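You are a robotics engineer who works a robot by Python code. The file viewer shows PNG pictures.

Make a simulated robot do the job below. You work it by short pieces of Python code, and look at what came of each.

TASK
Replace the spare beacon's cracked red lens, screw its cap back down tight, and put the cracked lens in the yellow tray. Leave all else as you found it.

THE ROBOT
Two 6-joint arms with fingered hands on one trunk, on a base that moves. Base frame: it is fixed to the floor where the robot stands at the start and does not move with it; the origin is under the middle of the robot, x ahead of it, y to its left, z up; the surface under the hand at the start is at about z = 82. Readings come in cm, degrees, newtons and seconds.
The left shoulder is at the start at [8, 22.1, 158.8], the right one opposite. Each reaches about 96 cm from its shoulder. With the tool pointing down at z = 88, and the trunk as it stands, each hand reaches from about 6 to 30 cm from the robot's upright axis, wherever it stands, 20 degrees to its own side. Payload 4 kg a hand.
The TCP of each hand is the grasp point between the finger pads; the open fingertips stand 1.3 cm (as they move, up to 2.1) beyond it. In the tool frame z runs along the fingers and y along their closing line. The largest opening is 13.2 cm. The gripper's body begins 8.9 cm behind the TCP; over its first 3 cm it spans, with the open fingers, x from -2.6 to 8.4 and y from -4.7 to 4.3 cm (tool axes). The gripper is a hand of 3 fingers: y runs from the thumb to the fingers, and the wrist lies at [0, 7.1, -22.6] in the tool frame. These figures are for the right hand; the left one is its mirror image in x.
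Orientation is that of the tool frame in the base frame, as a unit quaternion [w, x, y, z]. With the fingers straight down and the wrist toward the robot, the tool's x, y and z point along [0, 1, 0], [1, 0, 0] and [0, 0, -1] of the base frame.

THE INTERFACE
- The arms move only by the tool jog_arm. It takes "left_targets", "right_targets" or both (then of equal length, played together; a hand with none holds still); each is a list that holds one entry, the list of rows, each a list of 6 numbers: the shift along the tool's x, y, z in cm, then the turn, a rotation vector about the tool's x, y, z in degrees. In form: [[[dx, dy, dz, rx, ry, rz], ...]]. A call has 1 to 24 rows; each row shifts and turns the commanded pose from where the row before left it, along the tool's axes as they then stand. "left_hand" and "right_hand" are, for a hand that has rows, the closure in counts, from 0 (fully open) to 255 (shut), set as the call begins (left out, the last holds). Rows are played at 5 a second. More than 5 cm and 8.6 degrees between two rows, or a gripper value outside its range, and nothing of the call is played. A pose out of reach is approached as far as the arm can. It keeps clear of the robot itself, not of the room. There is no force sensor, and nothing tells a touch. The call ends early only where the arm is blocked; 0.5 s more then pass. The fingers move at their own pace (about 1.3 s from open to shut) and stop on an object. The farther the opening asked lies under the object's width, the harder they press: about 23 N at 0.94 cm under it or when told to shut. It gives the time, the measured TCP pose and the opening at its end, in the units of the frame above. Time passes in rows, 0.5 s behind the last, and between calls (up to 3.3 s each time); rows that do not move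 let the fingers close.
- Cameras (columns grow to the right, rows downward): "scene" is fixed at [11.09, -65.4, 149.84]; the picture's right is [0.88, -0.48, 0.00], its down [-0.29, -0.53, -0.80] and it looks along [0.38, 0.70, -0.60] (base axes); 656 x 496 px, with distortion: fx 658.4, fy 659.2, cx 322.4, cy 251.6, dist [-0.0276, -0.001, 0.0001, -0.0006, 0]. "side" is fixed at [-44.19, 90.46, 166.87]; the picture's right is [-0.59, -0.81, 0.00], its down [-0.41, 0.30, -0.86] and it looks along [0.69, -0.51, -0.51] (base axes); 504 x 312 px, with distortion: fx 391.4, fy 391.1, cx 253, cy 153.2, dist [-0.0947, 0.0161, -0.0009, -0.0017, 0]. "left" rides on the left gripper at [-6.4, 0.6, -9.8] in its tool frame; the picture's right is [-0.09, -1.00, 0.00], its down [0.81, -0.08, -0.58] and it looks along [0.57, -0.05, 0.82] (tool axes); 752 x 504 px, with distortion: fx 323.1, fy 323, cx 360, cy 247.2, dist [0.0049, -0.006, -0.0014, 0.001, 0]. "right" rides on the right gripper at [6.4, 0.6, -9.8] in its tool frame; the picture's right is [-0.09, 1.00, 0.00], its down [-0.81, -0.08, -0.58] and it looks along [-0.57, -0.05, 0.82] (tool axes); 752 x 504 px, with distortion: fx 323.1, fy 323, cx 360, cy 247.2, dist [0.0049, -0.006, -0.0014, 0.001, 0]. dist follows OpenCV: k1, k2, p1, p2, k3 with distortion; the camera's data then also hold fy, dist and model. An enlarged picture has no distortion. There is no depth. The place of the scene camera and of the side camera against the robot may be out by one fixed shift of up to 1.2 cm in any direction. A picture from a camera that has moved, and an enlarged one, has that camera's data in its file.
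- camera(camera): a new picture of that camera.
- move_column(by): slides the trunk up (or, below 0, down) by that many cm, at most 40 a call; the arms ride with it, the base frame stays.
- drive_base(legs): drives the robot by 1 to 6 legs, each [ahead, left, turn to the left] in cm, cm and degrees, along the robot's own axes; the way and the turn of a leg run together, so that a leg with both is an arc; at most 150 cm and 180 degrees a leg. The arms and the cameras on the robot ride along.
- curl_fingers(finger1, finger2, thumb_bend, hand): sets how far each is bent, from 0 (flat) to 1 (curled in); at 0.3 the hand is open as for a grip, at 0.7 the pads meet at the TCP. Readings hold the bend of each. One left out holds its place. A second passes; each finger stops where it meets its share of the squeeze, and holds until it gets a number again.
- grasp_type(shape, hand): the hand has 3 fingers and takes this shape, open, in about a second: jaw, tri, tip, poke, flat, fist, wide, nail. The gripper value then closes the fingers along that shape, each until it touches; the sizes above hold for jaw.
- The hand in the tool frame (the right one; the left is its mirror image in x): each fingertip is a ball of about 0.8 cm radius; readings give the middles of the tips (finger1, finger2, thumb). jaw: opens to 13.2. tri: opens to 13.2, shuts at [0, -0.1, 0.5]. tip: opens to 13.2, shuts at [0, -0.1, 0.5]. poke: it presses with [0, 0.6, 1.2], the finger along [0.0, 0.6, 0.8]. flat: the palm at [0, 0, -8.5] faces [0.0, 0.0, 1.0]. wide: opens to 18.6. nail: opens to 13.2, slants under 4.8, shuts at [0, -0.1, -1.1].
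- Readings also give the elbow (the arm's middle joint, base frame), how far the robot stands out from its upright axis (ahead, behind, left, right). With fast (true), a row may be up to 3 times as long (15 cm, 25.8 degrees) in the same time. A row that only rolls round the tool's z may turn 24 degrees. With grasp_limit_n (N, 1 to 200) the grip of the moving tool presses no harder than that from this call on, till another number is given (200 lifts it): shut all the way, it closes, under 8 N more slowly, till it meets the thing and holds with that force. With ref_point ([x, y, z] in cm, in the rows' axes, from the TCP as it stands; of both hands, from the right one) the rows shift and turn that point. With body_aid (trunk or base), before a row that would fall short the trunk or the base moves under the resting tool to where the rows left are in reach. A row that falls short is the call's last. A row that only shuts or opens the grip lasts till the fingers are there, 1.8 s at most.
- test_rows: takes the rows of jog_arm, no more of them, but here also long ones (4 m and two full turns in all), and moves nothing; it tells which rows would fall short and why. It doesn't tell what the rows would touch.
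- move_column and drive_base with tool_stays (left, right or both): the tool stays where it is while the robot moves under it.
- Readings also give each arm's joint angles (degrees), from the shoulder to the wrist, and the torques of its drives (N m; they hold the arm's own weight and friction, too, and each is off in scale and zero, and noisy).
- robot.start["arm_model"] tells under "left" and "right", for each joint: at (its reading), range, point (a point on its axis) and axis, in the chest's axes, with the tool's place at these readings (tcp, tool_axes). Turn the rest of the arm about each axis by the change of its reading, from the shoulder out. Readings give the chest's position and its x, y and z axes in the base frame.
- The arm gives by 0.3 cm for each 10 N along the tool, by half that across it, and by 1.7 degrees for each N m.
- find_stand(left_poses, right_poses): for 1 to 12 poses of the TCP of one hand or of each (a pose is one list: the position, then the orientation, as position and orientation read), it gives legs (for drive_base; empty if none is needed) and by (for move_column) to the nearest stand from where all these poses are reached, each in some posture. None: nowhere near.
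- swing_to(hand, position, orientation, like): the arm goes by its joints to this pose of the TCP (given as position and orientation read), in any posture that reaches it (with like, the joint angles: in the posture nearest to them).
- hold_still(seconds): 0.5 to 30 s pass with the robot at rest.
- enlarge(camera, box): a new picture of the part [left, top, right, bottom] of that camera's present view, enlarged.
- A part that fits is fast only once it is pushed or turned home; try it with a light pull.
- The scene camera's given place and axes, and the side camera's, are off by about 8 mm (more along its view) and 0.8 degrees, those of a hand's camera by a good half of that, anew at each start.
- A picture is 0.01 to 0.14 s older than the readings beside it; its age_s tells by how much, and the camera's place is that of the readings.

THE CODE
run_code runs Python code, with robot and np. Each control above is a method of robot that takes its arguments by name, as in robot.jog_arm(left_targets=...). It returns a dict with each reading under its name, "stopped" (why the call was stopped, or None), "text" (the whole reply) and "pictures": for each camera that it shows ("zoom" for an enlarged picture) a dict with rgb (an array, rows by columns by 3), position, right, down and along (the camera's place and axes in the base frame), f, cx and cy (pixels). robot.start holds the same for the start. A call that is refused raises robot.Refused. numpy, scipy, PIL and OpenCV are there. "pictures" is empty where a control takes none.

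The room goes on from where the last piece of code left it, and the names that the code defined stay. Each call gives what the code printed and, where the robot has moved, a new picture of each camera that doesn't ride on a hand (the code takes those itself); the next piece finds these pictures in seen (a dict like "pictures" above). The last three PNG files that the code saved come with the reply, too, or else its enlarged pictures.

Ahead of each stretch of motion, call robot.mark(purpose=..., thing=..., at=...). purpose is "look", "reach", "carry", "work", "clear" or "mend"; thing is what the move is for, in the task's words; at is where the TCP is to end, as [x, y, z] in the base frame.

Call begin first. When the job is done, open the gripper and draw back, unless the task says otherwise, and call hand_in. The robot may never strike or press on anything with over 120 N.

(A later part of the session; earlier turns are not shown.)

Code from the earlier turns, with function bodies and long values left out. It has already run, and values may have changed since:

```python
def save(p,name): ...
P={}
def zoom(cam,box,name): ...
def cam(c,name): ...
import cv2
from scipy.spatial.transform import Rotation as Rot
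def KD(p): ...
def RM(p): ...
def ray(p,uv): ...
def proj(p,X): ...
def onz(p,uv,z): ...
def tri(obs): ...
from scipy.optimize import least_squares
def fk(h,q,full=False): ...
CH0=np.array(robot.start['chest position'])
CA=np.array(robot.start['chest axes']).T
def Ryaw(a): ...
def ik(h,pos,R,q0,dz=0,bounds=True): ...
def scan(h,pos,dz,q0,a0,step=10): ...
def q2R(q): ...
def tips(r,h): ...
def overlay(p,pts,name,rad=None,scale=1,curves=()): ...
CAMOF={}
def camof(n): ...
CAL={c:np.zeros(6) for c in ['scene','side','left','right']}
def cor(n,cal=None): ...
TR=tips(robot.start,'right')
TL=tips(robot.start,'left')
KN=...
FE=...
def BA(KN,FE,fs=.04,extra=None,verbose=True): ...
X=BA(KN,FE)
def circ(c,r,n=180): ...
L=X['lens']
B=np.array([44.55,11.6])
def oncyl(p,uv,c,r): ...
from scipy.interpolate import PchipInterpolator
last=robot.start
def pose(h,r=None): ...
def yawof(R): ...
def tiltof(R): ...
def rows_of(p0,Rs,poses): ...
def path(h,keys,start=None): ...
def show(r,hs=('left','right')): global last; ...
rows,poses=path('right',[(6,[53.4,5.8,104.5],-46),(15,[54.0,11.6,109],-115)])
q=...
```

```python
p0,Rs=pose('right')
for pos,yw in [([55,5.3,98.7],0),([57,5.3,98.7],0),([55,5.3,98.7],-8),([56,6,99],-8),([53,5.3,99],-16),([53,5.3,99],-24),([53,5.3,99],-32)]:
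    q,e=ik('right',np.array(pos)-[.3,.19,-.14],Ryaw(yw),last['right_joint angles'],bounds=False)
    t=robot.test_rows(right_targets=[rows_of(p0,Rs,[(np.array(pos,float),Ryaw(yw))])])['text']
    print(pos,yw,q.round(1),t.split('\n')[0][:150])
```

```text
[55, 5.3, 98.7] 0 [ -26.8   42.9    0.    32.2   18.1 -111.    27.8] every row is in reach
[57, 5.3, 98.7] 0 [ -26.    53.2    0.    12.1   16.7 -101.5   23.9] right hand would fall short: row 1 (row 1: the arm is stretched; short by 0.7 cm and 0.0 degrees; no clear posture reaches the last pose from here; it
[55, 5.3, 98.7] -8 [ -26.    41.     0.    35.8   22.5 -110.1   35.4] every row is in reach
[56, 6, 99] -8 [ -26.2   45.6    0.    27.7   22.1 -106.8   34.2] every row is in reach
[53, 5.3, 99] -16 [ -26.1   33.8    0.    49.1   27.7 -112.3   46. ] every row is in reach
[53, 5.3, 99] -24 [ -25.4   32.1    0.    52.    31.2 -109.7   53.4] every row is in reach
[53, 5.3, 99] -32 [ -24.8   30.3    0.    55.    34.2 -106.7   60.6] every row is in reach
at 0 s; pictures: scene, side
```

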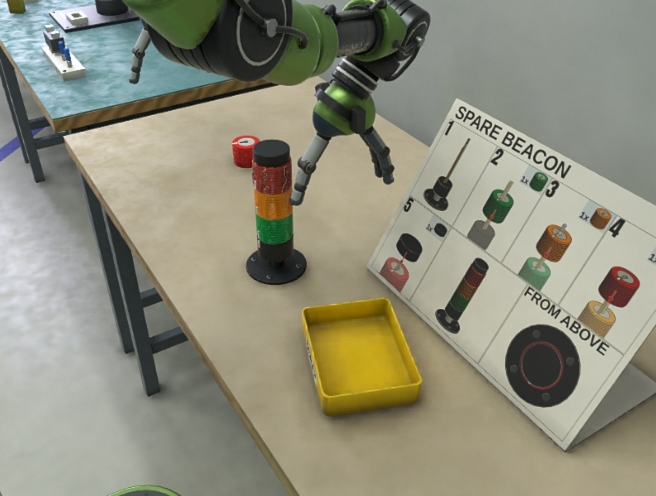

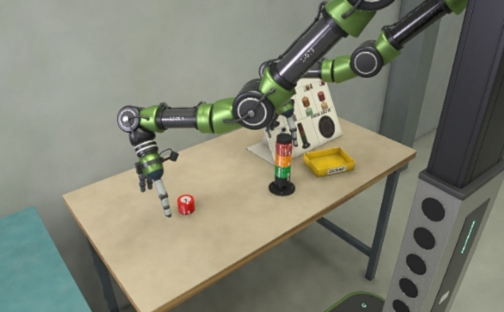

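```python
SH0=CH0+np.array([.33,.22,-.2])
def ikb(h,pos,R,q0,base=(0,0,0),dz=0):
    Z=Rot.from_euler('z',base[2],degrees=True).as_matrix()
    p=Z.T@(np.array(pos,float)-[base[0],base[1],0])-(SH0-CH0)
    return ik(h,p,Z.T@R,q0,dz,bounds=False)
def RT(a,t): # yaw a, hand leaned by t so the wrist comes nearer to the vertical
    return Ryaw(a)@Rot.from_euler('x',-t,degrees=True).as_matrix()
print('wrist offset',RT(0,5)@np.array([0,7.1,-22.6]))
def cap_pose(c,a,t,g=np.array([0,0,1.25])):
    R=RT(a,t); return np.array(c)-R@g,R
def worst(base,t):
    q=[-30,45,0,30,0,-110,0]; j6=[];el=[]
    for a in range(10,70,6):
        p,R=cap_pose([44.55,11.6,103.15],a,t); qq,e=ikb('right',p,R,q,base)
        j6.append(qq[5]); el.append(qq[3] if e<.02 else -1)
    return round(min(j6),1),round(min(el),1)
for t in [4,5,6,7]:
    print(t,[(bx,worst((bx,0,0),t)) for bx in [-10,-10.5,-11,-11.5,-12,-12.5,-13]])
```

```text
wrist offset [ 5.1   0.   23.13]
4 [(-10, (np.float64(-120.8), np.float64(40.6))), (-10.5, (np.float64(-119.6), np.float64(38.1))), (-11, (np.float64(-118.3), np.float64(35.4))), (-11.5, (np.float64(-116.9), np.float64(32.3))), (-12, (np.float64(-115.1), np.float64(28.6))), (-12.5, (np.float64(-112.7), np.float64(23.7))), (-13, (np.float64(-110.2), np.float64(12.1)))]
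5 [(-10, (np.float64(-121.0), np.float64(43.2))), (-10.5, (np.float64(-120.0), np.float64(40.9))), (-11, (np.float64(-118.9), np.float64(38.5))), (-11.5, (np.float64(-117.6), np.float64(35.8))), (-12, (np.float64(-116.2), np.float64(32.7))), (-12.5, (np.float64(-114.4), np.float64(29.1))), (-13, (np.float64(-112.1), np.float64(24.5)))]
6 [(-10, (np.float64(-121.2), np.float64(45.6))), (-10.5, (np.float64(-120.3), np.float64(43.5))), (-11, (np.float64(-119.2), np.float64(41.3))), (-11.5, (np.float64(-118.1), np.float64(38.8))), (-12, (np.float64(-116.9), np.float64(36.2))), (-12.5, (np.float64(-115.4), np.float64(33.2))), (-13, (np.float64(-113.7), np.float64(29.6)))]
7 [(-10, (np.float64(-121.3), np.float64(47.8))), (-10.5, (np.float64(-120.4), np.float64(45.9))), (-11, (np.float64(-119.5), np.float64(43.8))), (-11.5, (np.float64(-118.5), np.float64(41.6))), (-12, (np.float64(-117.3), np.float64(39.2))), (-12.5, (np.float64(-116.1), np.float64(36.5))), (-13, (np.float64(-114.7), np.float64(33.5)))]
at 0 s; pictures: none, as the robot has not moved
```

```python
def ok(h,q,e): 
    return e<.02 and q[3]>23 and q[3]<140 and abs(q[5])<110.5 and abs(q[6])<167 and abs(q[4])<158 and -60<q[1]<118
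def rng(h,pos,base,dz=0,step=5):
    Z=Rot.from_euler('z',base[2],degrees=True).as_matrix()
    sh=Z@np.array([7.9,22.2 if h=='left' else -22,0])+[base[0],base[1],0]
    d=np.degrees(np.arctan2(pos[1]-sh[1],pos[0]-sh[0])); a0=round(d/step)*step
    good=[]
    for sgn in (1,-1):
        j1=(d-base[2])*(1 if h=='left' else -1)
        for a in range(0,185,step):
            rel=a0+sgn*a-d
            q0=[j1,25,0,65,-35*np.sin(np.radians(rel)),-95,-rel]
            q,e=ikb(h,pos,Ryaw(a0+sgn*a),q0,base,dz)
            if ok(h,q,e): good.append(a0+sgn*a)
    good=sorted(set(good)); iv=[]
    for a in good:
        if iv and a-iv[-1][1]<=step: iv[-1][1]=a
        else: iv.append([a,a])
    return round(np.hypot(pos[0]-sh[0],pos[1]-sh[1]),1),iv
for base in [(-5,0,-12),(-3.5,0,-16),(-2,0,-20),(-6,4,-18),(0,0,-24)]:
    print(base,'R cap',rng('right',[44.55,11.6,104.3],base))
    print('   L bea',rng('left',[44.55,11.6,101.3],base,step=10),rng('left',[44.55,11.6,109],base,step=10),'spare',rng('left',[54,46.1,85.7],base,step=10),'tray',rng('left',[45,-12.5,86],base,step=10))
```

```text
(-5, 0, -12) R cap (np.float64(58.0), [[-130, -20], [95, 205]])
   L bea (np.float64(38.2), []) (np.float64(38.2), []) spare (np.float64(53.4), []) tray (np.float64(49.8), [[-130, -120], [40, 50]])
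(-3.5, 0, -16) R cap (np.float64(58.2), [[-130, -20], [90, 205]])
   L bea (np.float64(35.2), []) (np.float64(35.2), []) spare (np.float64(51.4), []) tray (np.float64(47.0), [[-130, -110], [10, 10], [30, 40]])
(-2, 0, -20) R cap (np.float64(58.3), [[-130, -15], [90, 205]])
   L bea (np.float64(32.2), []) (np.float64(32.2), []) spare (np.float64(49.6), [[-50, -50], [120, 120]]) tray (np.float64(44.3), [[-130, 40]])
(-6, 4, -18) R cap (np.float64(58.7), [[-135, -15], [80, 200]])
   L bea (np.float64(37.8), []) (np.float64(37.8), []) spare (np.float64(51.3), []) tray (np.float64(50.8), [])
(0, 0, -24) R cap (np.float64(58.0), [[-130, -20], [95, 205]])
   L bea (np.float64(28.8), [[-100, -100], [80, 80]]) (np.float64(28.8), []) spare (np.float64(47.6), [[-50, -30], [110, 120]]) tray (np.float64(41.2), [[-130, 40]])
at 0 s; pictures: none, as the robot has not moved
```

```python
def guess(h,pos,a,base):
    Z=Rot.from_euler('z',base[2],degrees=True).as_matrix()
    sh=Z@np.array([7.9,22.2 if h=='left' else -22,0])+[base[0],base[1],0]
    d=np.degrees(np.arctan2(pos[1]-sh[1],pos[0]-sh[0])); s=1 if h=='left' else -1
    rel=(a-d+180)%360-180
    return [s*(d-base[2]),25,0,65,s*35*np.sin(np.radians(rel)),-95,s*rel],d,np.hypot(pos[0]-sh[0],pos[1]-sh[1])
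def rng(h,pos,base,dz=0,step=5):
    _,d,D=guess(h,pos,0,base); a0=round(d/step)*step; good=[]
    for a in range(a0-180+step,a0+180,step):
        q,e=ikb(h,pos,Ryaw(a),guess(h,pos,a,base)[0],base,dz)
        if ok(h,q,e): good.append(a)
    iv=[]
    for a in good:
        if iv and a-iv[-1][1]<=step: iv[-1][1]=a
        else: iv.append([a,a])
    return float(round(D,1)),iv
for base in [(-10,0,0),(-5.5,0,-12),(-4,0,-16),(-2.3,0,-20),(-4,-4,-8)]:
    print(base,'R cap',rng('right',[44.55,11.6,104.3],base))
    for dz in [0,-6]:
        print('  ',dz,'L bea',rng('left',[44.55,11.6,101.3],base,dz,10),rng('left',[44.55,11.6,109],base,dz,10),'spare',rng('left',[54,46.1,85.7],base,dz,10),'tray',rng('left',[45,-12.5,86],base,dz,10))
```

```text
(-10, 0, 0) R cap (57.5, [[-130, -25], [95, 205]])
   0 L bea (47.8, [[-180, -90], [60, 150]]) (47.8, [[-180, -110], [80, 150]]) spare (61.0, []) tray (58.5, [[-210, -210], [130, 130]])
   -6 L bea (47.8, [[-180, -100], [80, 150]]) (47.8, [[-170, -120], [90, 150]]) spare (61.0, [[-150, -110], [160, 190]]) tray (58.5, [[-200, -150], [70, 130]])
(-5.5, 0, -12) R cap (58.4, [[-130, -15], [90, 205]])
   0 L bea (38.6, [[-180, -100], [70, 150]]) (38.6, [[-180, -110], [90, 150]]) spare (53.9, [[-140, -90], [150, 200]]) tray (50.2, [[-210, -130], [50, 130]])
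   -6 L bea (38.6, [[-180, -110], [90, 150]]) (38.6, [[-170, -130], [100, 150]]) spare (53.9, [[-140, -50], [100, 200]]) tray (50.2, [[-210, -60], [-20, 130]])
(-4, 0, -16) R cap (58.6, [[-130, -15], [85, 205]])
   0 L bea (35.6, [[-180, -100], [70, 150]]) (35.6, [[-180, -120], [90, 150]]) spare (51.8, [[-140, -70], [130, 200]]) tray (47.4, [[-210, -100], [20, 130]])
   -6 L bea (35.6, [[-180, -110], [90, 150]]) (35.6, [[-170, -130], [100, 150]]) spare (51.8, [[-140, -20], [90, 200]]) tray (47.4, [[-210, -70], [-10, 120]])
(-2.3, 0, -20) R cap (58.5, [[-130, -15], [85, 205]])
   0 L bea (32.5, [[-180, -100], [80, 150]]) (32.5, [[-180, -120], [90, 150]]) spare (49.8, [[-130, -50], [120, 200]]) tray (44.5, [[-210, 120]])
   -6 L bea (32.5, [[-180, -110], [90, 150]]) (32.5, [[-170, -130], [110, 150]]) spare (49.8, [[-130, 20], [50, 200]]) tray (44.5, [[-210, -90], [10, 120]])
(-4, -4, -8) R cap (58.3, [[-125, -15], [95, 210]])
   0 L bea (38.0, [[-170, -90], [80, 160]]) (38.0, [[-170, -110], [90, 160]]) spare (55.4, [[-140, -100], [160, 200]]) tray (48.1, [[-210, -110], [30, 130]])
   -6 L bea (38.0, [[-170, -110], [90, 160]]) (38.0, [[-170, -120], [110, 150]]) spare (55.4, [[-140, -60], [120, 200]]) tray (48.1, [[-210, -60], [-20, 130]])
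at 0 s; pictures: none, as the robot has not moved
```

```python
for base in [(-2.3,0,-20),(-1,3,-26),(-1.6,3,-26),(-2.2,3,-26),(-2.8,3,-26),(-3.4,3,-26)]:
    print(base,guess('right',[44.55,11.6,104.3],0,base)[1:])
    for a in [-138,-135,-20,-10,0,10]:
        q,e=ikb('right',[44.55,11.6,104.4],Ryaw(a),guess('right',[44.55,11.6,104.3],a,base)[0],base); print('    ',a,q.round(1),round(e,2))
base=(-2,3,-26)
for nm,pos,aa in [('bea',[44.55,11.6,101.3],[120,130,140]),('up',[44.55,11.6,109],[120,130,140]),('spare',[54,46.1,85.7],[104,114,124]),('tray',[45,-12.5,86],[72,90,100])]:
    for a in aa:
        q,e=ikb('left',pos,Ryaw(a),guess('left',pos,a,base)[0],base); print(nm,a,q.round(1),round(e,2))
print('legs',onz(cor('side0'),(372,279),0),onz(cor('scene0'),(150,393),0),'table corners',onz(cor('side0'),(416,153),82),onz(cor('scene0'),(65,136),82),onz(cor('side0'),(64,196),82),onz(cor('side0'),(335,119),82))
print('base rim',onz(cor('scene0'),(145,486),25),onz(cor('side0'),(360,293),25))
```

```text
(-2.3, 0, -20) (np.float64(36.68359743524146), np.float64(58.54612472474191))
     -138 [-56.2  20.9   0.   79.    4.3 -60.1 173.4] 0.0
     -135 [-55.7  21.    0.   78.8   6.8 -60.4 169.5] 0.0
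     -20 [ -51.4   44.1    0.    40.1   32.  -108.7   55.2] 0.0
     -10 [ -52.2   47.2    0.    34.2   27.5 -110.9   45.3] 0.0
     0 [ -53.1   50.6    0.    27.6   22.2 -111.8   35.1] 0.0
     10 [ -54.    54.9    0.    19.    16.2 -110.6   24.7] 0.0
(-1, 3, -26) (np.float64(33.503380283240645), np.float64(57.676445831543106))
     -138 [-58.5  19.6   0.   80.9   6.9 -61.1 169.4] 0.0
     -135 [-58.1  19.7   0.   80.8   9.4 -61.5 165.6] 0.0
     -20 [ -54.4   42.4    0.    43.2   31.1 -111.5   53.3] 0.0
     -10 [ -55.2   45.     0.    38.3   26.4 -113.9   43.4] 0.0
     0 [ -56.2   47.6    0.    33.5   21.  -115.5   33.3] 0.0
     10 [ -57.2   50.     0.    28.9   15.  -116.1   23.2] 0.0
(-1.6, 3, -26) (np.float64(33.17720737758713), np.float64(58.17770049147045))
     -138 [-58.2  20.4   0.   79.7   7.2 -60.7 168.9] 0.0
     -135 [-57.8  20.5   0.   79.5   9.7 -61.1 165.1] 0.0
     -20 [ -54.2   44.     0.    40.3   30.7 -110.5   52.3] 0.0
     -10 [ -55.    46.9    0.    34.8   26.  -112.6   42.4] 0.0
     0 [ -55.9   49.9    0.    29.    20.4 -113.5   32.2] 0.0
     10 [ -56.9   53.1    0.    22.7   14.4 -113.2   22.1] 0.0
(-2.2, 3, -26) (np.float64(32.856617204848334), np.float64(58.680808320877425))
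     -138 [-57.8  21.2   0.   78.4   7.5 -60.3 168.4] 0.0
     -135 [-57.4  21.4   0.   78.3  10.  -60.8 164.6] 0.0
     -20 [ -53.9   45.7    0.    37.    30.3 -109.3   51.2] 0.0
     -10 [ -54.7   49.1    0.    30.6   25.5 -110.9   41.2] 0.0
     0 [ -55.6   53.     0.    22.8   19.9 -110.8   30.8] 0.0
     10 [ -56.6   58.3    0.    12.1   13.8 -107.9   20.4] 0.12
(-2.8, 3, -26) (np.float64(32.54148721887083), np.float64(59.18572206121906))
     -138 [-57.5  22.1   0.   77.2   7.8 -60.  168. ] 0.0
     -135 [-57.1  22.2   0.   77.   10.2 -60.4 164.2] 0.0
     -20 [ -53.6   47.7    0.    33.2   29.9 -107.9   50.1] 0.0
     -10 [ -54.4   51.9    0.    25.1   24.9 -108.5   39.7] 0.0
     0 [ -55.4   58.3    0.    12.1   19.1 -105.6   28.7] 0.12
     10 [ -56.3   58.5    0.    12.1   13.6 -107.7   20.1] 0.49
(-3.4, 3, -26) (np.float64(32.23169769048004), np.float64(59.69239588611089))
     -138 [-57.1  22.9   0.   75.9   8.1 -59.6 167.5] 0.0
     -135 [-56.7  23.1   0.   75.6  10.5 -60.  163.7] 0.0
     -20 [ -53.4   50.1    0.    28.5   29.5 -106.    48.7] 0.0
     -10 [ -54.2   58.3    0.    12.1   24.  -102.6   36.6] 0.01
     0 [ -55.1   58.5    0.    12.1   18.9 -105.4   28.4] 0.5
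     10 [ -56.1   58.6    0.    12.1   13.4 -107.5   19.8] 0.86
bea 120 [ 22.2 -18.7   0.  118.5  33.2 -77.2 122.9] 0.0
bea 130 [ 20.4 -20.2   0.  119.6  28.4 -70.9 133. ] 0.0
bea 140 [ 18.2 -21.4   0.  120.5  22.1 -65.4 144.6] 0.0
up 120 [ 22.2 -16.4   0.  129.8  32.3 -88.6 130.3] 0.0
up 130 [ 20.4 -18.    0.  131.   27.  -83.  139.5] 0.0
up 140 [ 18.2 -19.3   0.  132.   20.5 -78.1 149.8] 0.0
spare 104 [ 68.1  29.2   0.   32.8  34.7 -84.7  51.5] 0.0
spare 114 [ 68.6  25.7   0.   38.9  38.  -81.8  59.9] 0.0
spare 124 [ 69.   22.5   0.   44.1  40.5 -77.8  68.1] 0.0
tray 72 [-12.2   8.2   0.   65.3  42.  -64.5  94.5] 0.0
tray 90 [-13.8   4.9   0.   69.4  38.3 -52.9 111.9] 0.0
tray 100 [-15.1   3.5   0.   71.1  33.7 -46.7 123.7] 0.0
legs [ 34.76 -49.52   0.  ] [27.61 70.03  0.  ] table corners [ 29.72 -52.54  82.  ] [22.77 75.55 82.  ] [87.58 79.21 82.  ] [ 74.57 -48.66  82.  ]
base rim [16.36 22.54 25.  ] [ 20.88 -17.78  25.  ]
at 0 s; pictures: none, as the robot has not moved
```

```python
import re
p0,Rs=pose('right')
sh=np.array([8.15,-21.95]); u=np.array([np.cos(np.radians(35)),np.sin(np.radians(35))])
for t in [0,3,5,6,7]:
    out=[]
    for D in np.arange(57.5,62.1,.5):
        c=np.r_[sh+u*D,103.17]
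        aa=list(range(-50,101,10))
        poses=[(np.array([55,5.3,98.7]),Ryaw(-8)),(np.array([53,5.3,101]),Ryaw(-40))]+[cap_pose(c,a,t) for a in aa]
        tx=robot.test_rows(right_targets=[rows_of(p0,Rs,poses)])['text'].split('\n')[0]
        m=re.search(r'row (\d+): ([^;]*); short by ([\d.]+) cm and ([\d.]+)',tx)
        out.append((float(D),'ok' if not m else (aa[int(m[1])-3],m[2][:9],m[3],m[4])))
    print(t,out)
```

```text
0 [(57.5, 'ok'), (58.0, (30, 'the arm i', '0.2', '5.0')), (58.5, (20, 'the arm i', '0.3', '9.0')), (59.0, (10, 'the arm i', '0.2', '10.0')), (59.5, (0, 'the arm i', '0.2', '6.0')), (60.0, (-10, 'the arm i', '0.1', '5.0')), (60.5, (-10, 'the arm i', '0.2', '10.0')), (61.0, (-20, 'the arm i', '0.2', '5.0')), (61.5, (-20, 'the arm i', '0.1', '10.0')), (62.0, (-30, 'the arm i', '0.1', '5.0'))]
3 [(57.5, (10, 'joint 5 a', '0.2', '10.0')), (58.0, 'ok'), (58.5, 'ok'), (59.0, 'ok'), (59.5, (30, 'the arm i', '0.3', '9.0')), (60.0, (10, 'the arm i', '0.2', '5.0')), (60.5, (0, 'the arm i', '0.1', '5.0')), (61.0, (0, 'the arm i', '0.2', '12.0')), (61.5, (-10, 'the arm i', '0.1', '10.0')), (62.0, (-20, 'the arm i', '0.2', '6.0'))]
5 [(57.5, (10, 'joint 5 a', '0.3', '11.0')), (58.0, (10, 'joint 5 a', '0.2', '5.0')), (58.5, (30, 'joint 5 a', '0.2', '10.0')), (59.0, 'ok'), (59.5, 'ok'), (60.0, 'ok'), (60.5, (30, 'the arm i', '0.3', '9.0')), (61.0, (10, 'the arm i', '0.3', '6.0')), (61.5, (0, 'the arm i', '0.3', '6.0')), (62.0, (-10, 'the arm i', '0.2', '5.0'))]
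6 [(57.5, (10, 'joint 5 a', '0.3', '11.0')), (58.0, (10, 'joint 5 a', '0.3', '6.0')), (58.5, (20, 'joint 5 a', '0.3', '4.0')), (59.0, 'ok'), (59.5, 'ok'), (60.0, 'ok'), (60.5, 'ok'), (61.0, (20, 'the arm i', '0.2', '5.0')), (61.5, (10, 'the arm i', '0.3', '10.0')), (62.0, (0, 'the arm i', '0.2', '10.0'))]
7 [(57.5, (10, 'joint 5 a', '0.2', '12.0')), (58.0, (10, 'joint 5 a', '0.3', '6.0')), (58.5, (20, 'joint 5 a', '0.2', '10.0')), (59.0, (30, 'joint 5 a', '0.3', '5.0')), (59.5, 'ok'), (60.0, 'ok'), (60.5, 'ok'), (61.0, 'ok'), (61.5, (20, 'the arm i', '0.3', '4.0')), (62.0, (10, 'the arm i', '0.3', '11.0'))]
at 0 s; pictures: scene, side
```

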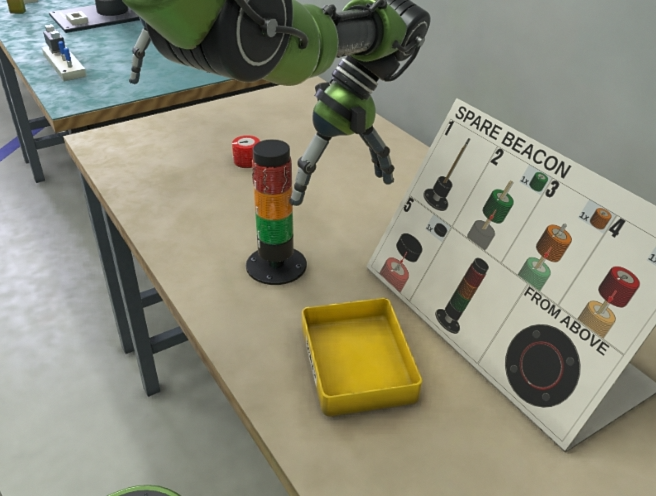

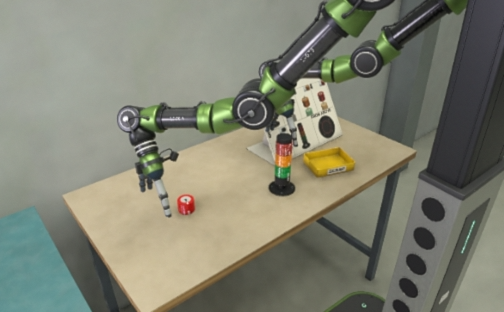

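```python
def decomp(R):
    a=yawof(R); M=Ryaw(a).T@R; t=-np.degrees(np.arctan2(M[2,1],M[1,1])); return a,t
def path(h,keys,start=None,quiet=False):
    """keys: (row, pos, yaw, lean)"""
    p0,Rs=start or pose(h); y0,t0=decomp(Rs)
    y0+=360*np.round((keys[0][2]-y0)/360)
    t=[0]+[k[0] for k in keys]; V=np.array([np.r_[p0,y0,t0]]+[np.r_[k[1],k[2],k[3]] for k in keys])
    I=PchipInterpolator(t,V); e=Rot.from_matrix(Rs@RT(y0,t0).T).as_rotvec(); n=t[-1]
    poses=[(I(i)[:3],Rot.from_rotvec(e*max(0,1-i/min(n,4))).as_matrix()@RT(I(i)[3],I(i)[4])) for i in range(1,n+1)]
    rows=rows_of(p0,Rs,poses); a=np.array(rows)
    if not quiet: print(h,'rows',n,'max step',np.linalg.norm(a[:,:3],axis=1).max().round(2),np.linalg.norm(a[:,3:],axis=1).max().round(2))
    return rows,poses
pe,Re=cap_pose([44.55,11.6,107.9],-132,4)
rows,poses=path('right',[(2,[54.4,5.6,99.8],-15,1),(7,[53.3,6,105.3],-54,3),(12,[48.8,9,108.8],-93,4),(17,pe,-132,4)])
for i,(p,R) in enumerate(poses):
    w=7.5 if i<2 else 5.6
    th=p+R@np.array([0,-w,1.2]); print(i+1,p,'thumb r',round(np.hypot(*(th[:2]-B)),1),'z',round(th[2],1))
print(robot.test_rows(right_targets=[rows])['text'])
rowsA=rows
# left arm poses of the new stand, mapped into the present one
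base=(-3.1,3,-26); Z=Rot.from_euler('z',base[2],degrees=True).as_matrix()
def m(p,R): return (Z.T@(np.array(p,float)-[base[0],base[1],0]),Z.T@R)
pl,Rl=pose('left')
seq=[([58,33,100],RT(10,25)),([52,27,104],RT(60,25)),([47,20,108],RT(100,10)),([44.55,11.6,109],RT(130,0)),([44.55,11.6,101.3],RT(130,0)),([44.55,11.6,109],RT(130,0)),([45,-12,100],RT(90,0)),([45,-12,86],RT(90,0)),([45,-12,110],RT(100,0)),([50,25,110],RT(110,0)),([54,46.1,85.7],RT(114,0)),([44.55,11.6,109],RT(130,0))]
print(robot.test_rows(left_targets=[rows_of(pl,Rl,[m(*s) for s in seq])])['text'])
```

```text
right rows 17 max step 1.5 7.86
1 [53.9   5.46 99.17] thumb r 5.5 z 97.9
2 [54.4  5.6 99.8] thumb r 4.8 z 98.5
3 [ 54.34   5.69 100.69] thumb r 6.0 z 99.3
4 [ 54.18   5.75 101.83] thumb r 5.7 z 100.4
5 [ 53.94   5.81 103.09] thumb r 5.6 z 101.7
6 [ 53.64   5.89 104.29] thumb r 5.5 z 102.8
7 [ 53.3   6.  105.3] thumb r 5.6 z 103.8
8 [ 52.74   6.31 106.19] thumb r 5.6 z 104.7
9 [ 51.88   6.89 107.09] thumb r 5.4 z 105.5
10 [ 50.84   7.61 107.89] thumb r 5.3 z 106.3
11 [ 49.77   8.35 108.49] thumb r 5.3 z 106.9
12 [ 48.8   9.  108.8] thumb r 5.4 z 107.2
13 [ 47.94   9.56 108.92] thumb r 5.6 z 107.3
14 [ 47.09  10.1  109.01] thumb r 5.7 z 107.4
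15 [ 46.25  10.64 109.09] thumb r 5.7 z 107.5
16 [ 45.42  11.16 109.13] thumb r 5.7 z 107.5
17 [ 44.61  11.66 109.15] thumb r 5.6 z 107.6
every row is in reach
right fingertips at the last pose, as now bent (base frame): [[40.5, 5.2, 109.2], [38.7, 6.8, 109.2], [49.5, 17.1, 108.3]]
left hand would fall short: row 1, 2, 3, 4, 5, 6, 7, 8, 9, 10, 11 (row 1: joint 5 at its end (1 is at the shoulder); short by 5.4 cm and 36.0 degrees; another posture of the arm reaches the last pose; with body_aid the robot looks for a place from which the rows are in reach)
left fingertips at the last pose, as now bent (base frame): [[32.7, 32.5, 108.6], [31.7, 30.3, 108.6], [45.8, 25.3, 108.7]]
at 0 s; pictures: scene, side
```

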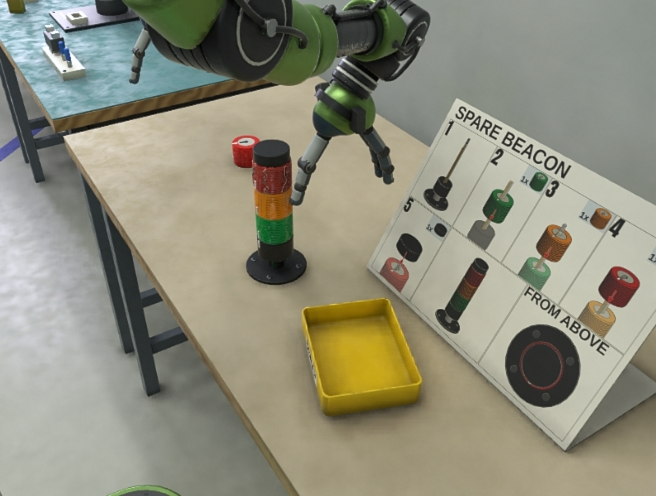

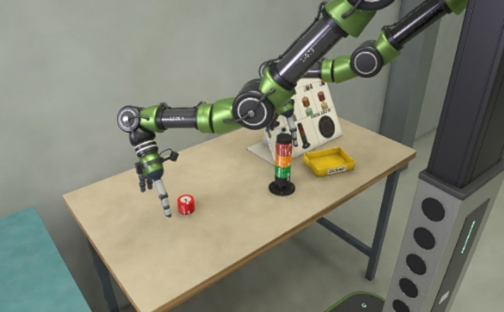

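```python
lead=[(np.array([47,62,98.]),RT(10,6)),(np.array([49,64,98.]),RT(45,10)),(np.array([47,62,98.]),RT(85,8)),(np.array([42,55,100.]),RT(125,4))]
print(robot.test_rows(left_targets=[rows_of(pl,Rl,lead+[m(*s) for s in seq[3:]])])['text'])
```

```text
left hand would fall short: row 10 (row 10: the arm would meet the other arm; short by 21.1 cm and 9.0 degrees; another posture of the arm reaches the last pose; with body_aid the robot looks for a place from which the rows are in reach)
left fingertips at the last pose, as now bent (base frame): [[32.7, 32.5, 108.6], [31.7, 30.3, 108.6], [45.8, 25.3, 108.7]]
at 0 s; pictures: scene, side
```

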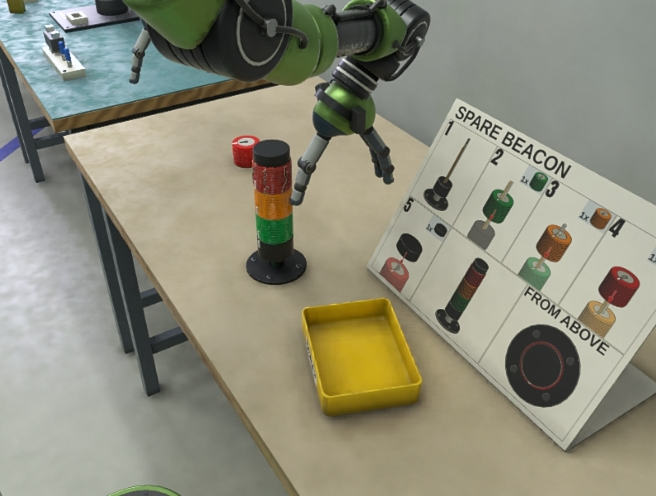

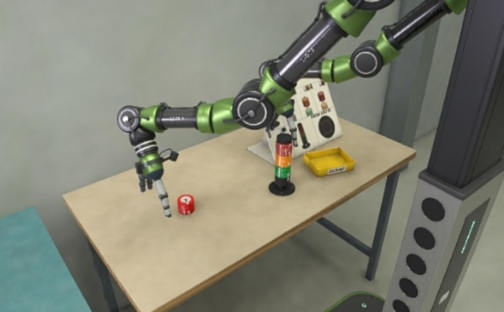

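```python
robot.mark(purpose='reach',thing='cap',at=[float(v) for v in pe])
r=robot.jog_arm(right_targets=[rowsA],right_hand=90); show(r)
print(r['pictures'].keys())
ST={}
def hcam(h,name):
    p=cam(h,name); ST[name]=last; return p
hcam('right','r1')
zoom('scene',[200,60,350,200],'s1')
```

```text
t 4.8 stopped None base [0.43, -0.16, 0.2] chest [0.25, 0.24, 158.7]
left [44.21 59.44 98.58] yaw -0.0 tilt [-0.16 -0.16] gap 13.21 tips [[-1.15, 7.35, 0.44], [1.27, 7.45, 0.51], [0.02, -7.56, 0.42]] 
   q [40.8, 32.5, 0.0, 50.8, -27.1, -113.2, -44.9] tau [-1.57, 16.92, 0.67, 6.3, -0.38, -0.36, -0.2]
right [ 44.55  11.15 109.28] yaw -130.53 tilt [-2.81 -2.99] gap 8.6 tips [[1.18, 5.02, 0.44], [-1.23, 5.07, 0.52], [-0.02, -5.16, 0.46]] 
   q [-41.4, 10.8, 0.0, 101.9, 4.9, -77.0, 172.5] tau [0.52, 11.64, -1.84, 12.28, 0.21, 0.5, 0.16]
dict_keys([])
at 5 s; pictures: scene, side, r1.png, s1.png
```

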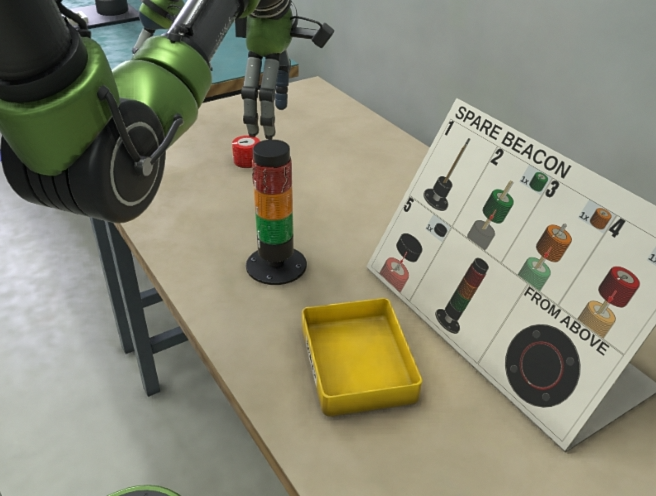

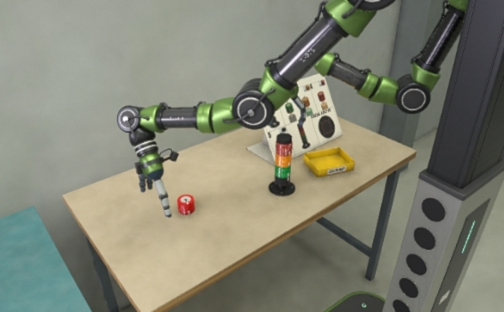

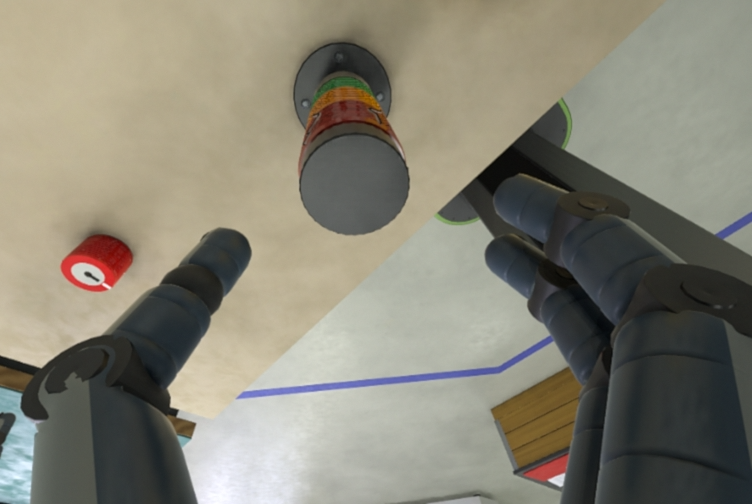

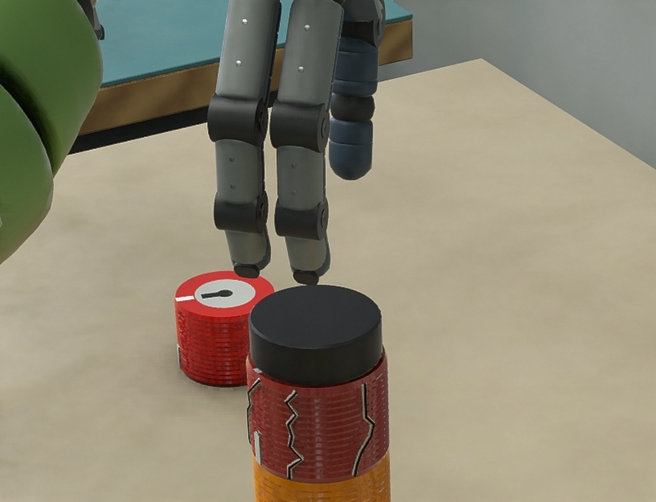

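```python
def hzoom(h,box,name):
    p=zoom(h,box,name); ST[name]=last; CAMOF[name]=h; return p
hzoom('right',[200,30,500,240],'r1_b')
hzoom('right',[35,220,160,304],'r1_l')
th=np.radians(-26); V=np.array([[np.sin(th),-(1-np.cos(th))],[1-np.cos(th),np.sin(th)]])/th
leg=np.linalg.solve(V,[-3.1,3.0]); print(leg)
robot.mark(purpose='reach',thing='cap',at=[44.55,11.15,109.3])
r=robot.drive_base(legs=[[float(leg[0]),float(leg[1]),-26]],tool_stays='right'); show(r); print(r['chest axes'])
hzoom('right',[200,30,500,240],'r2_b')
```

```text
[-3.73  2.24]
t 9.1 stopped None base [-2.91, 2.87, -26.4] chest [-2.49, 2.96, 158.8]
left [63.11 36.4  98.59] yaw -26.5 tilt [-0.1  -0.06] gap 13.21 tips [[-1.15, 7.35, 0.44], [1.27, 7.45, 0.51], [0.02, -7.56, 0.42]] 
   q [40.7, 32.4, 0.0, 51.0, -27.2, -113.3, -44.9] tau [-0.52, 16.55, 0.68, 6.99, -0.36, -0.44, -0.25]
right [ 44.87  10.77 109.13] yaw -131.26 tilt [-2.87 -3.08] gap 8.6 tips [[1.18, 5.02, 0.44], [-1.23, 5.07, 0.52], [-0.02, -5.16, 0.46]] 
   q [-56.5, 26.1, 0.0, 79.6, 11.5, -71.6, 161.0] tau [0.16, 15.26, -2.26, 12.18, 0.17, 0.5, 0.26]
[[0.8952, -0.4457, -0.0027], [0.4457, 0.8952, -0.0019], [0.0032, 0.0005, 1.0]]
at 9 s; pictures: scene, side, r1_b.png, r1_l.png, r2_b.png
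```

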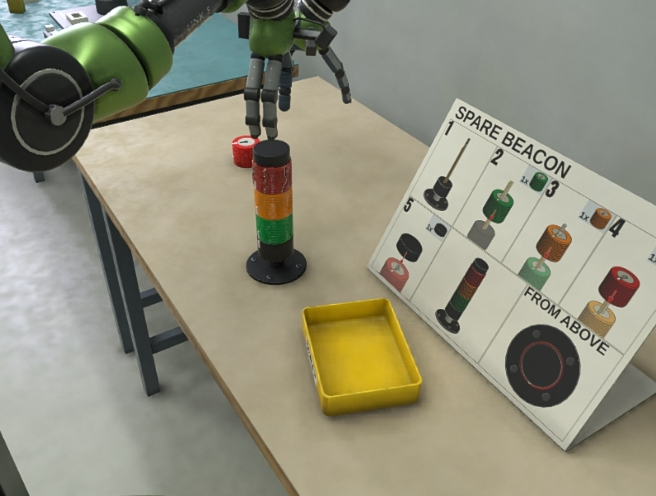

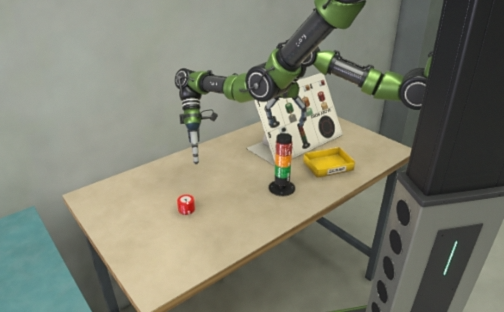

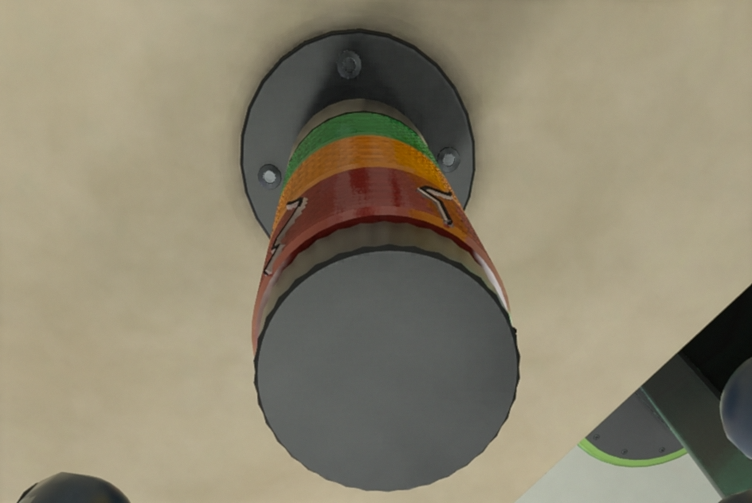

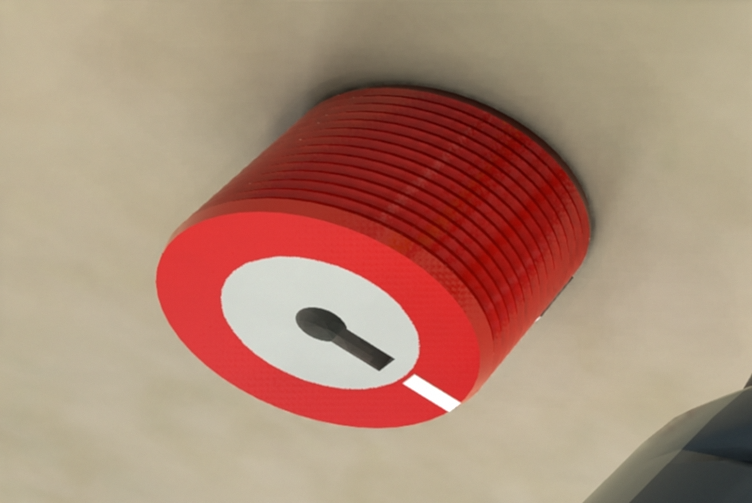

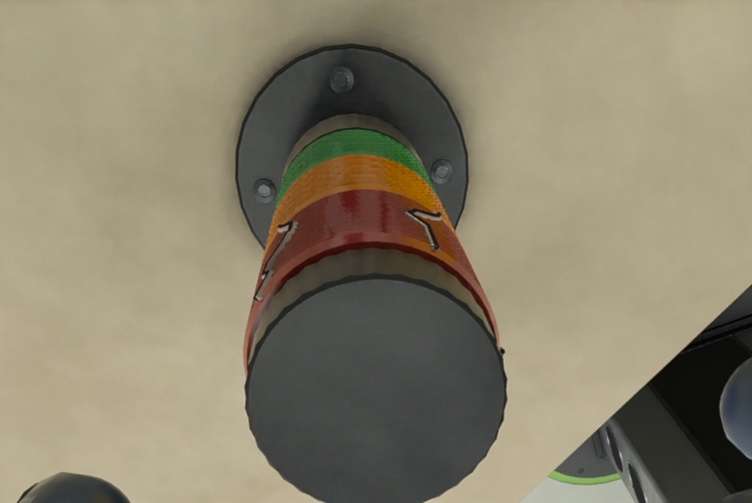

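```python
from scipy.ndimage import map_coordinates, gaussian_filter, gaussian_filter1d
def edges(n,c,r,w=6,chan=None,sign=0,arc=None,npts=120,Rc=np.eye(3),p=None):
    """sub-pixel edge points near a circle; sign=+1 brighter outside, -1 darker outside"""
    p=p or cor(n); im=P[n]['rgb'].astype(float)
    g=im.mean(2) if chan is None else im@np.array(chan,float)
    a=np.linspace(0,360,npts,endpoint=False) if arc is None else np.concatenate([np.linspace(x,y,max(3,int(npts*(y-x)/360))) for x,y in arc])
    U=np.c_[np.cos(np.radians(a)),np.sin(np.radians(a)),0*a]@Rc.T; T=np.c_[-np.sin(np.radians(a)),np.cos(np.radians(a)),0*a]@Rc.T
    u=proj(p,c+r*U); t=proj(p,c+r*U+.01*T)-u; o=proj(p,c+(r+.01)*U)-u
    t/=np.linalg.norm(t,axis=1)[:,None]; nn=np.c_[t[:,1],-t[:,0]]; nn*=np.sign((nn*o).sum(1))[:,None]
    s=np.arange(-w-2,w+2.01,.25); out=[]
    for ui,ni,ti in zip(u,nn,t):
        if not(w+3<ui[0]<g.shape[1]-w-4 and w+3<ui[1]<g.shape[0]-w-4): continue
        v=np.mean([map_coordinates(g,[ui[1]+s*ni[1]+k*ti[1],ui[0]+s*ni[0]+k*ti[0]],order=1) for k in(-1,0,1)],0)
        d=gaussian_filter1d(v,3,order=1); d=np.abs(d) if sign==0 else d*sign
        k=np.argmax(d[8:-8])+8
        if 8<k<len(s)-9: out.append(ui+s[k]*ni)
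    return np.array(out)
def fitcirc(p,E,z):
    Q=np.array([onz(p,e,z)[:2] for e in E])
    s=least_squares(lambda x:np.linalg.norm(Q-x[:2],axis=1)-x[2],np.r_[Q.mean(0),2.5],loss='cauchy',f_scale=.015)
    return np.r_[s.x[:2],z],s.x[2],np.median(abs(s.fun))
def circ3(n,pts,z,it=2,**k):
    p=cor(n); c,r,_=fitcirc(p,np.array(pts,float),z)
    for i in range(it):
        E=edges(n,c,r,w=k.get('w',6) if i==0 else 3,**{a:b for a,b in k.items() if a!='w'}); c,r,e=fitcirc(p,E,z)
    print(n,c.round(3),'r',round(r,3),'res',round(e,3),len(E)); return c,r,tuple(proj(p,c)[0].round(2))
c1=circ3('r1_b',[(385,251),(259,370),(390,489),(515,368)],103.82,sign=-1,arc=[(-150,60)])
c2=circ3('r2_b',[(378,279),(250,400),(503,400),(300,305)],103.82,sign=-1,arc=[(-150,60)])
c3=circ3('s_top',[(250,185),(370,129),(490,185),(370,245)],103.82,sign=0)
l1=circ3('r1_l',[(221,295),(290,256),(419,345),(350,388)],86.57,chan=[0,1,0],sign=-1)
l2=circ3('s_top',[(149,147),(205,119),(260,143),(204,171)],86.57,chan=[0,1,0],sign=-1)
l3=circ3('d_lens',[(185,146),(215,127),(245,145),(215,165)],86.57,chan=[0,1,0],sign=-1,w=3)
FE['cap']=[('s_top',c3[2]),('d_beacon',(222,62)),('r1_b',c1[2]),('r2_b',c2[2])]
FE['lens']=[('s_top',l2[2]),('d_lens',l3[2]),('r1_l',l1[2])]
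FE['screwA']+=[('r1_b',(348.5,63.5)),('r2_b',(341,78.5))]
FE['screwB']+=[('r1_b',(449,158.5)),('r2_b',(441,170.5))]
FE['screwD']=[('r1_b',(269,176)),('r2_b',(264,190)),('d_beacon',(176,246))]
X=BA(KN,FE)
```

```text
r1_b [ 44.16  11.54 103.82] r 2.637 res 0.001 70
r2_b [ 44.33  11.68 103.82] r 2.625 res 0.005 69
s_top [ 44.59  11.65 103.82] r 2.717 res 0.018 114
r1_l [54.08 46.08 86.57] r 1.727 res 0.005 120
s_top [54.01 46.12 86.57] r 1.716 res 0.001 120
d_lens [54.14 46.13 86.57] r 1.736 res 0.002 120
K s_rf [ 0.1  -0.02]
K s_rf [0.06 0.14]
K s_rf [0.13 0.05]
K s_lf [-0.05  0.09]
K d_lf [ 0.01 -0.13]
K d_lf [-0.04 -0.03]
K d_lf [-0.01 -0.01]
K d_beacon [0.   0.09]
K r0 [0.09 0.03]
K r0 [ 0.16 -0.02]
K r0 [0.06 0.05]
cap [ 44.4   11.64 103.9 ] [0.04 0.02 0.15 0.06]
lens [54.04 46.17 86.61] [0.02 0.02 0.  ]
cardc [57.1   3.96 82.65] [0.01 0.01]
cardi [57.47  3.04 83.21] [0. 0.]
arrow [60.66 -1.73 88.21] [0. 0.]
cardback [76.17  5.09 82.39] [0.01 0.01]
screwA [47.33  9.12 82.85] [0.01 0.01 0.16 0.07]
screwB [41.9   8.75 82.88] [0.03 0.01 0.12 0.16]
screwC [41.52 14.13 82.85] [0. 0.]
screwD [46.93 14.46 82.77] [0.07 0.14 0.02]
{'scene': array([-0.16,  1.23, -1.15, -0.12,  0.25, -0.37]), 'side': array([ 0.49, -0.11, -0.41, -0.2 , -0.1 , -0.04]), 'left': array([ 0.,  0., -0.,  0.,  0.,  0.]), 'right': array([-0.15, -0.43,  0.53, -0.28, -0.08, -0.09])}
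at 9 s; pictures: none, as the robot has not moved
```

```python
G=np.array([0,-.03,.48]); C=np.array([44.42,11.67,103.12])
p0,Rs=pose('right')
for t in [0,2,3,4,5,6]:
    aa=[-131]+list(range(-120,1,30))+list(range(10,80,10))+[100,130,160,190,195,200,205,210]
    poses=[cap_pose(C+[0,0,.15*(a+131)/340],a,t,G) for a in aa]
    tx=robot.test_rows(right_targets=[rows_of(p0,Rs,poses)])['text'].split('\n')[0]
    m_=re.search(r'row (\d+): ([^;]*); short by ([\d.]+) cm and ([\d.]+)',tx)
    print(t,'ok' if not m_ else (aa[int(m_[1])-1],m_[2],m_[3],m_[4]))
def ikn(h,p,R,q0,r=None):
    """IK for the present stand, zeroed on the present reading"""
    r=r or last; A=np.array(r['chest axes']).T; U,_,Vt=np.linalg.svd(A); A=U@Vt
    pf,Rf=fk(h,r[h+'_joint angles']); pm,Rm=pose(h,r); org=pm-A@pf
    return ik(h,CH0+CA@(A.T@(np.array(p)-org)),CA@A.T@R,q0,bounds=False)
for t in [3,4,5]:
    q=last['right_joint angles']; o=[]
    for a in range(-131,210,10):
        q,e=ikn('right',*cap_pose(C,a,t,G),q); o.append(q)
    o=np.array(o); print(t,o.min(0),o.max(0))
```

```text
0 (0, 'the arm is stretched', '0.1', '12.0')
2 (10, 'the arm is stretched', '0.4', '4.0')
3 (20, 'the arm is stretched', '0.3', '5.0')
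4 (210, 'joint 6 at its end (1 is at the shoulder)', '0.2', '3.0')
5 (210, 'joint 6 at its end (1 is at the shoulder)', '0.2', '3.0')
6 (210, 'joint 6 at its end (1 is at the shoulder)', '0.2', '3.0')
3 [ -64.9    24.69    0.    -48.85 -145.83 -108.29  -70.7 ] [-53.48  82.14   0.    72.39  37.    -4.4  159.64]
4 [ -64.5    24.97    0.     15.9   -35.98 -109.8  -175.34] [-53.88  56.1    0.    72.11  36.   -61.18 159.91]
5 [ -64.1    25.69    0.     24.9   -34.98 -111.57 -175.41] [-54.27  51.73   0.    71.13  35.01 -61.92 160.18]
at 9 s; pictures: scene, side
```

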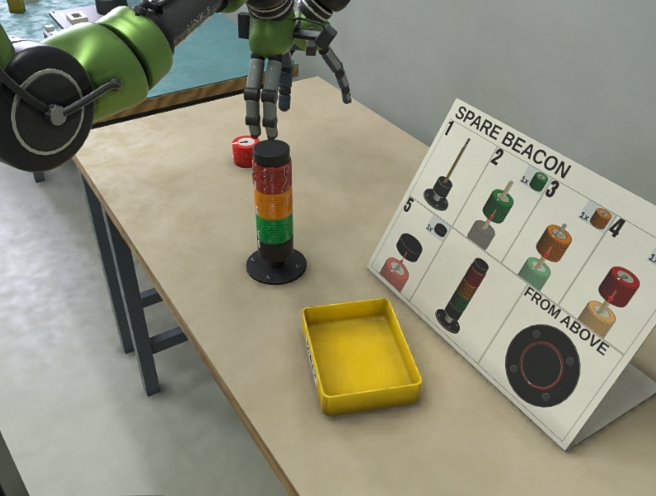

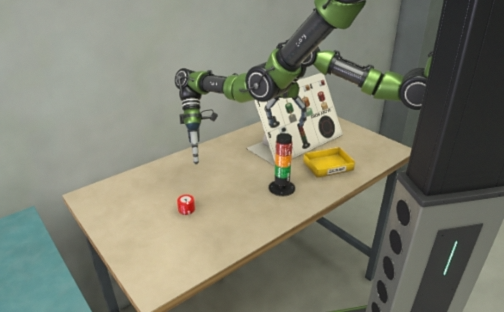

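```python
T_=5
pe,Re=cap_pose(C,-131,T_,G)
rows,poses=path('right',[(2,pe+[0,0,3.2],-131,T_),(5,pe,-131,T_)])
robot.mark(purpose='reach',thing='cap',at=[float(v) for v in pe])
r=robot.jog_arm(right_targets=[rows],right_hand=110); show(r,['right']); print(pe)
CMD={'right':poses[-1]}
hzoom('right',[200,100,540,340],'r3_b')
zoom('scene',[222,110,322,186],'s3'); ST['s3']=last
zoom('side',[244,110,328,162],'d3'); ST['d3']=last
c=circ3('r3_b',[tuple(u) for u in proj(cor('r3_b'),circ(np.r_[C[:2],103.88],2.62,8))],103.88,w=14,sign=-1,arc=[(-100,10)])
overlay(cor('s3'),tips(last,'right'),'s3.png',.8)
```

```text
right rows 5 max step 1.37 0.56
t 10.6 stopped None base [-2.91, 2.87, -26.4] chest [-2.61, 3.11, 158.8]
right [ 44.32  11.68 103.56] yaw -131.14 tilt [-3.25 -3.43] gap 7.46 tips [[1.19, 4.48, 0.48], [-1.16, 4.54, 0.48], [0.03, -4.61, 0.46]] 
   q [-57.7, 25.8, 0.0, 70.7, 11.3, -62.9, 160.4] tau [0.44, 14.7, -1.55, 12.76, 0.32, 0.57, 0.27]
[ 44.43  11.68 103.6 ]
r3_b [ 44.3   11.67 103.88] r 2.634 res 0.004 33
at 11 s; pictures: scene, side, r3_b.png, d3.png, s3.png
```

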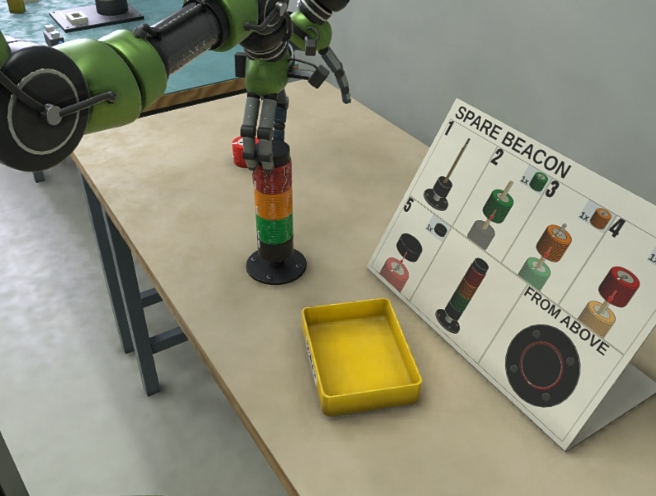

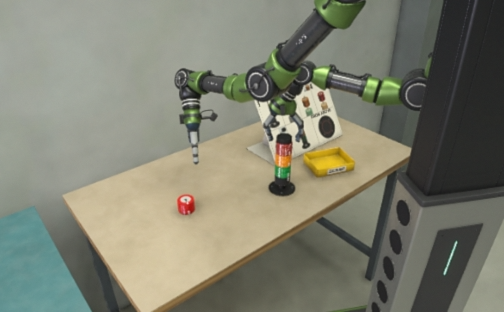

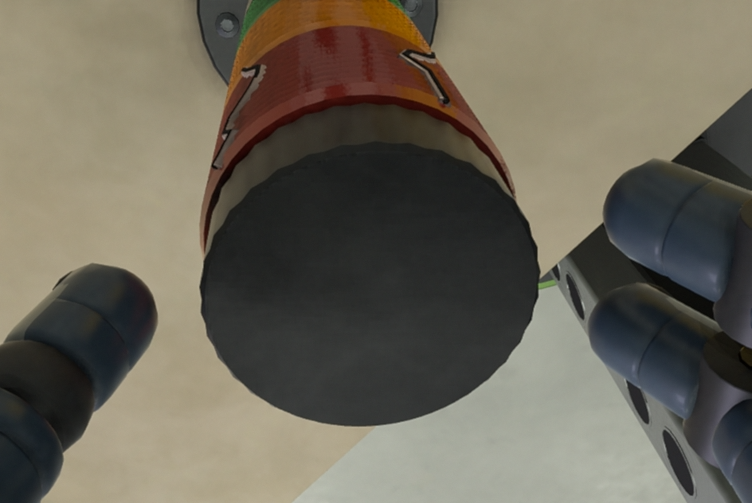

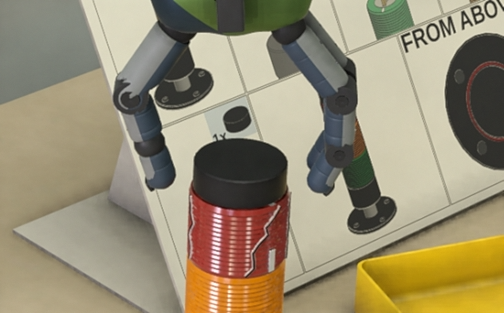

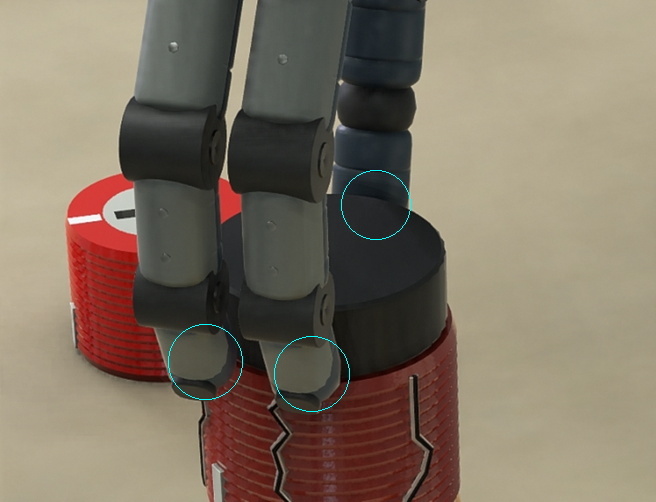

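```python
print(tips(last,'right'))
cv=[circ([44.4,11.65,103.88],2.63),circ([44.4,11.65,102.2],2.8)]
overlay(cor('d3'),tips(last,'right'),'a.png',.8,scale=2,curves=cv)
cv=[circ([44.3,11.67,103.88],2.63),circ([44.3,11.67,102.2],2.8)]
overlay(cor('r3_b'),tips(last,'right'),'b.png',.8,scale=1,curves=cv)
```

```text
[[ 42.25   7.51 103.45]
 [ 40.44   9.01 103.46]
 [ 47.34  15.09 102.72]]
at 11 s; pictures: a.png, b.png
```

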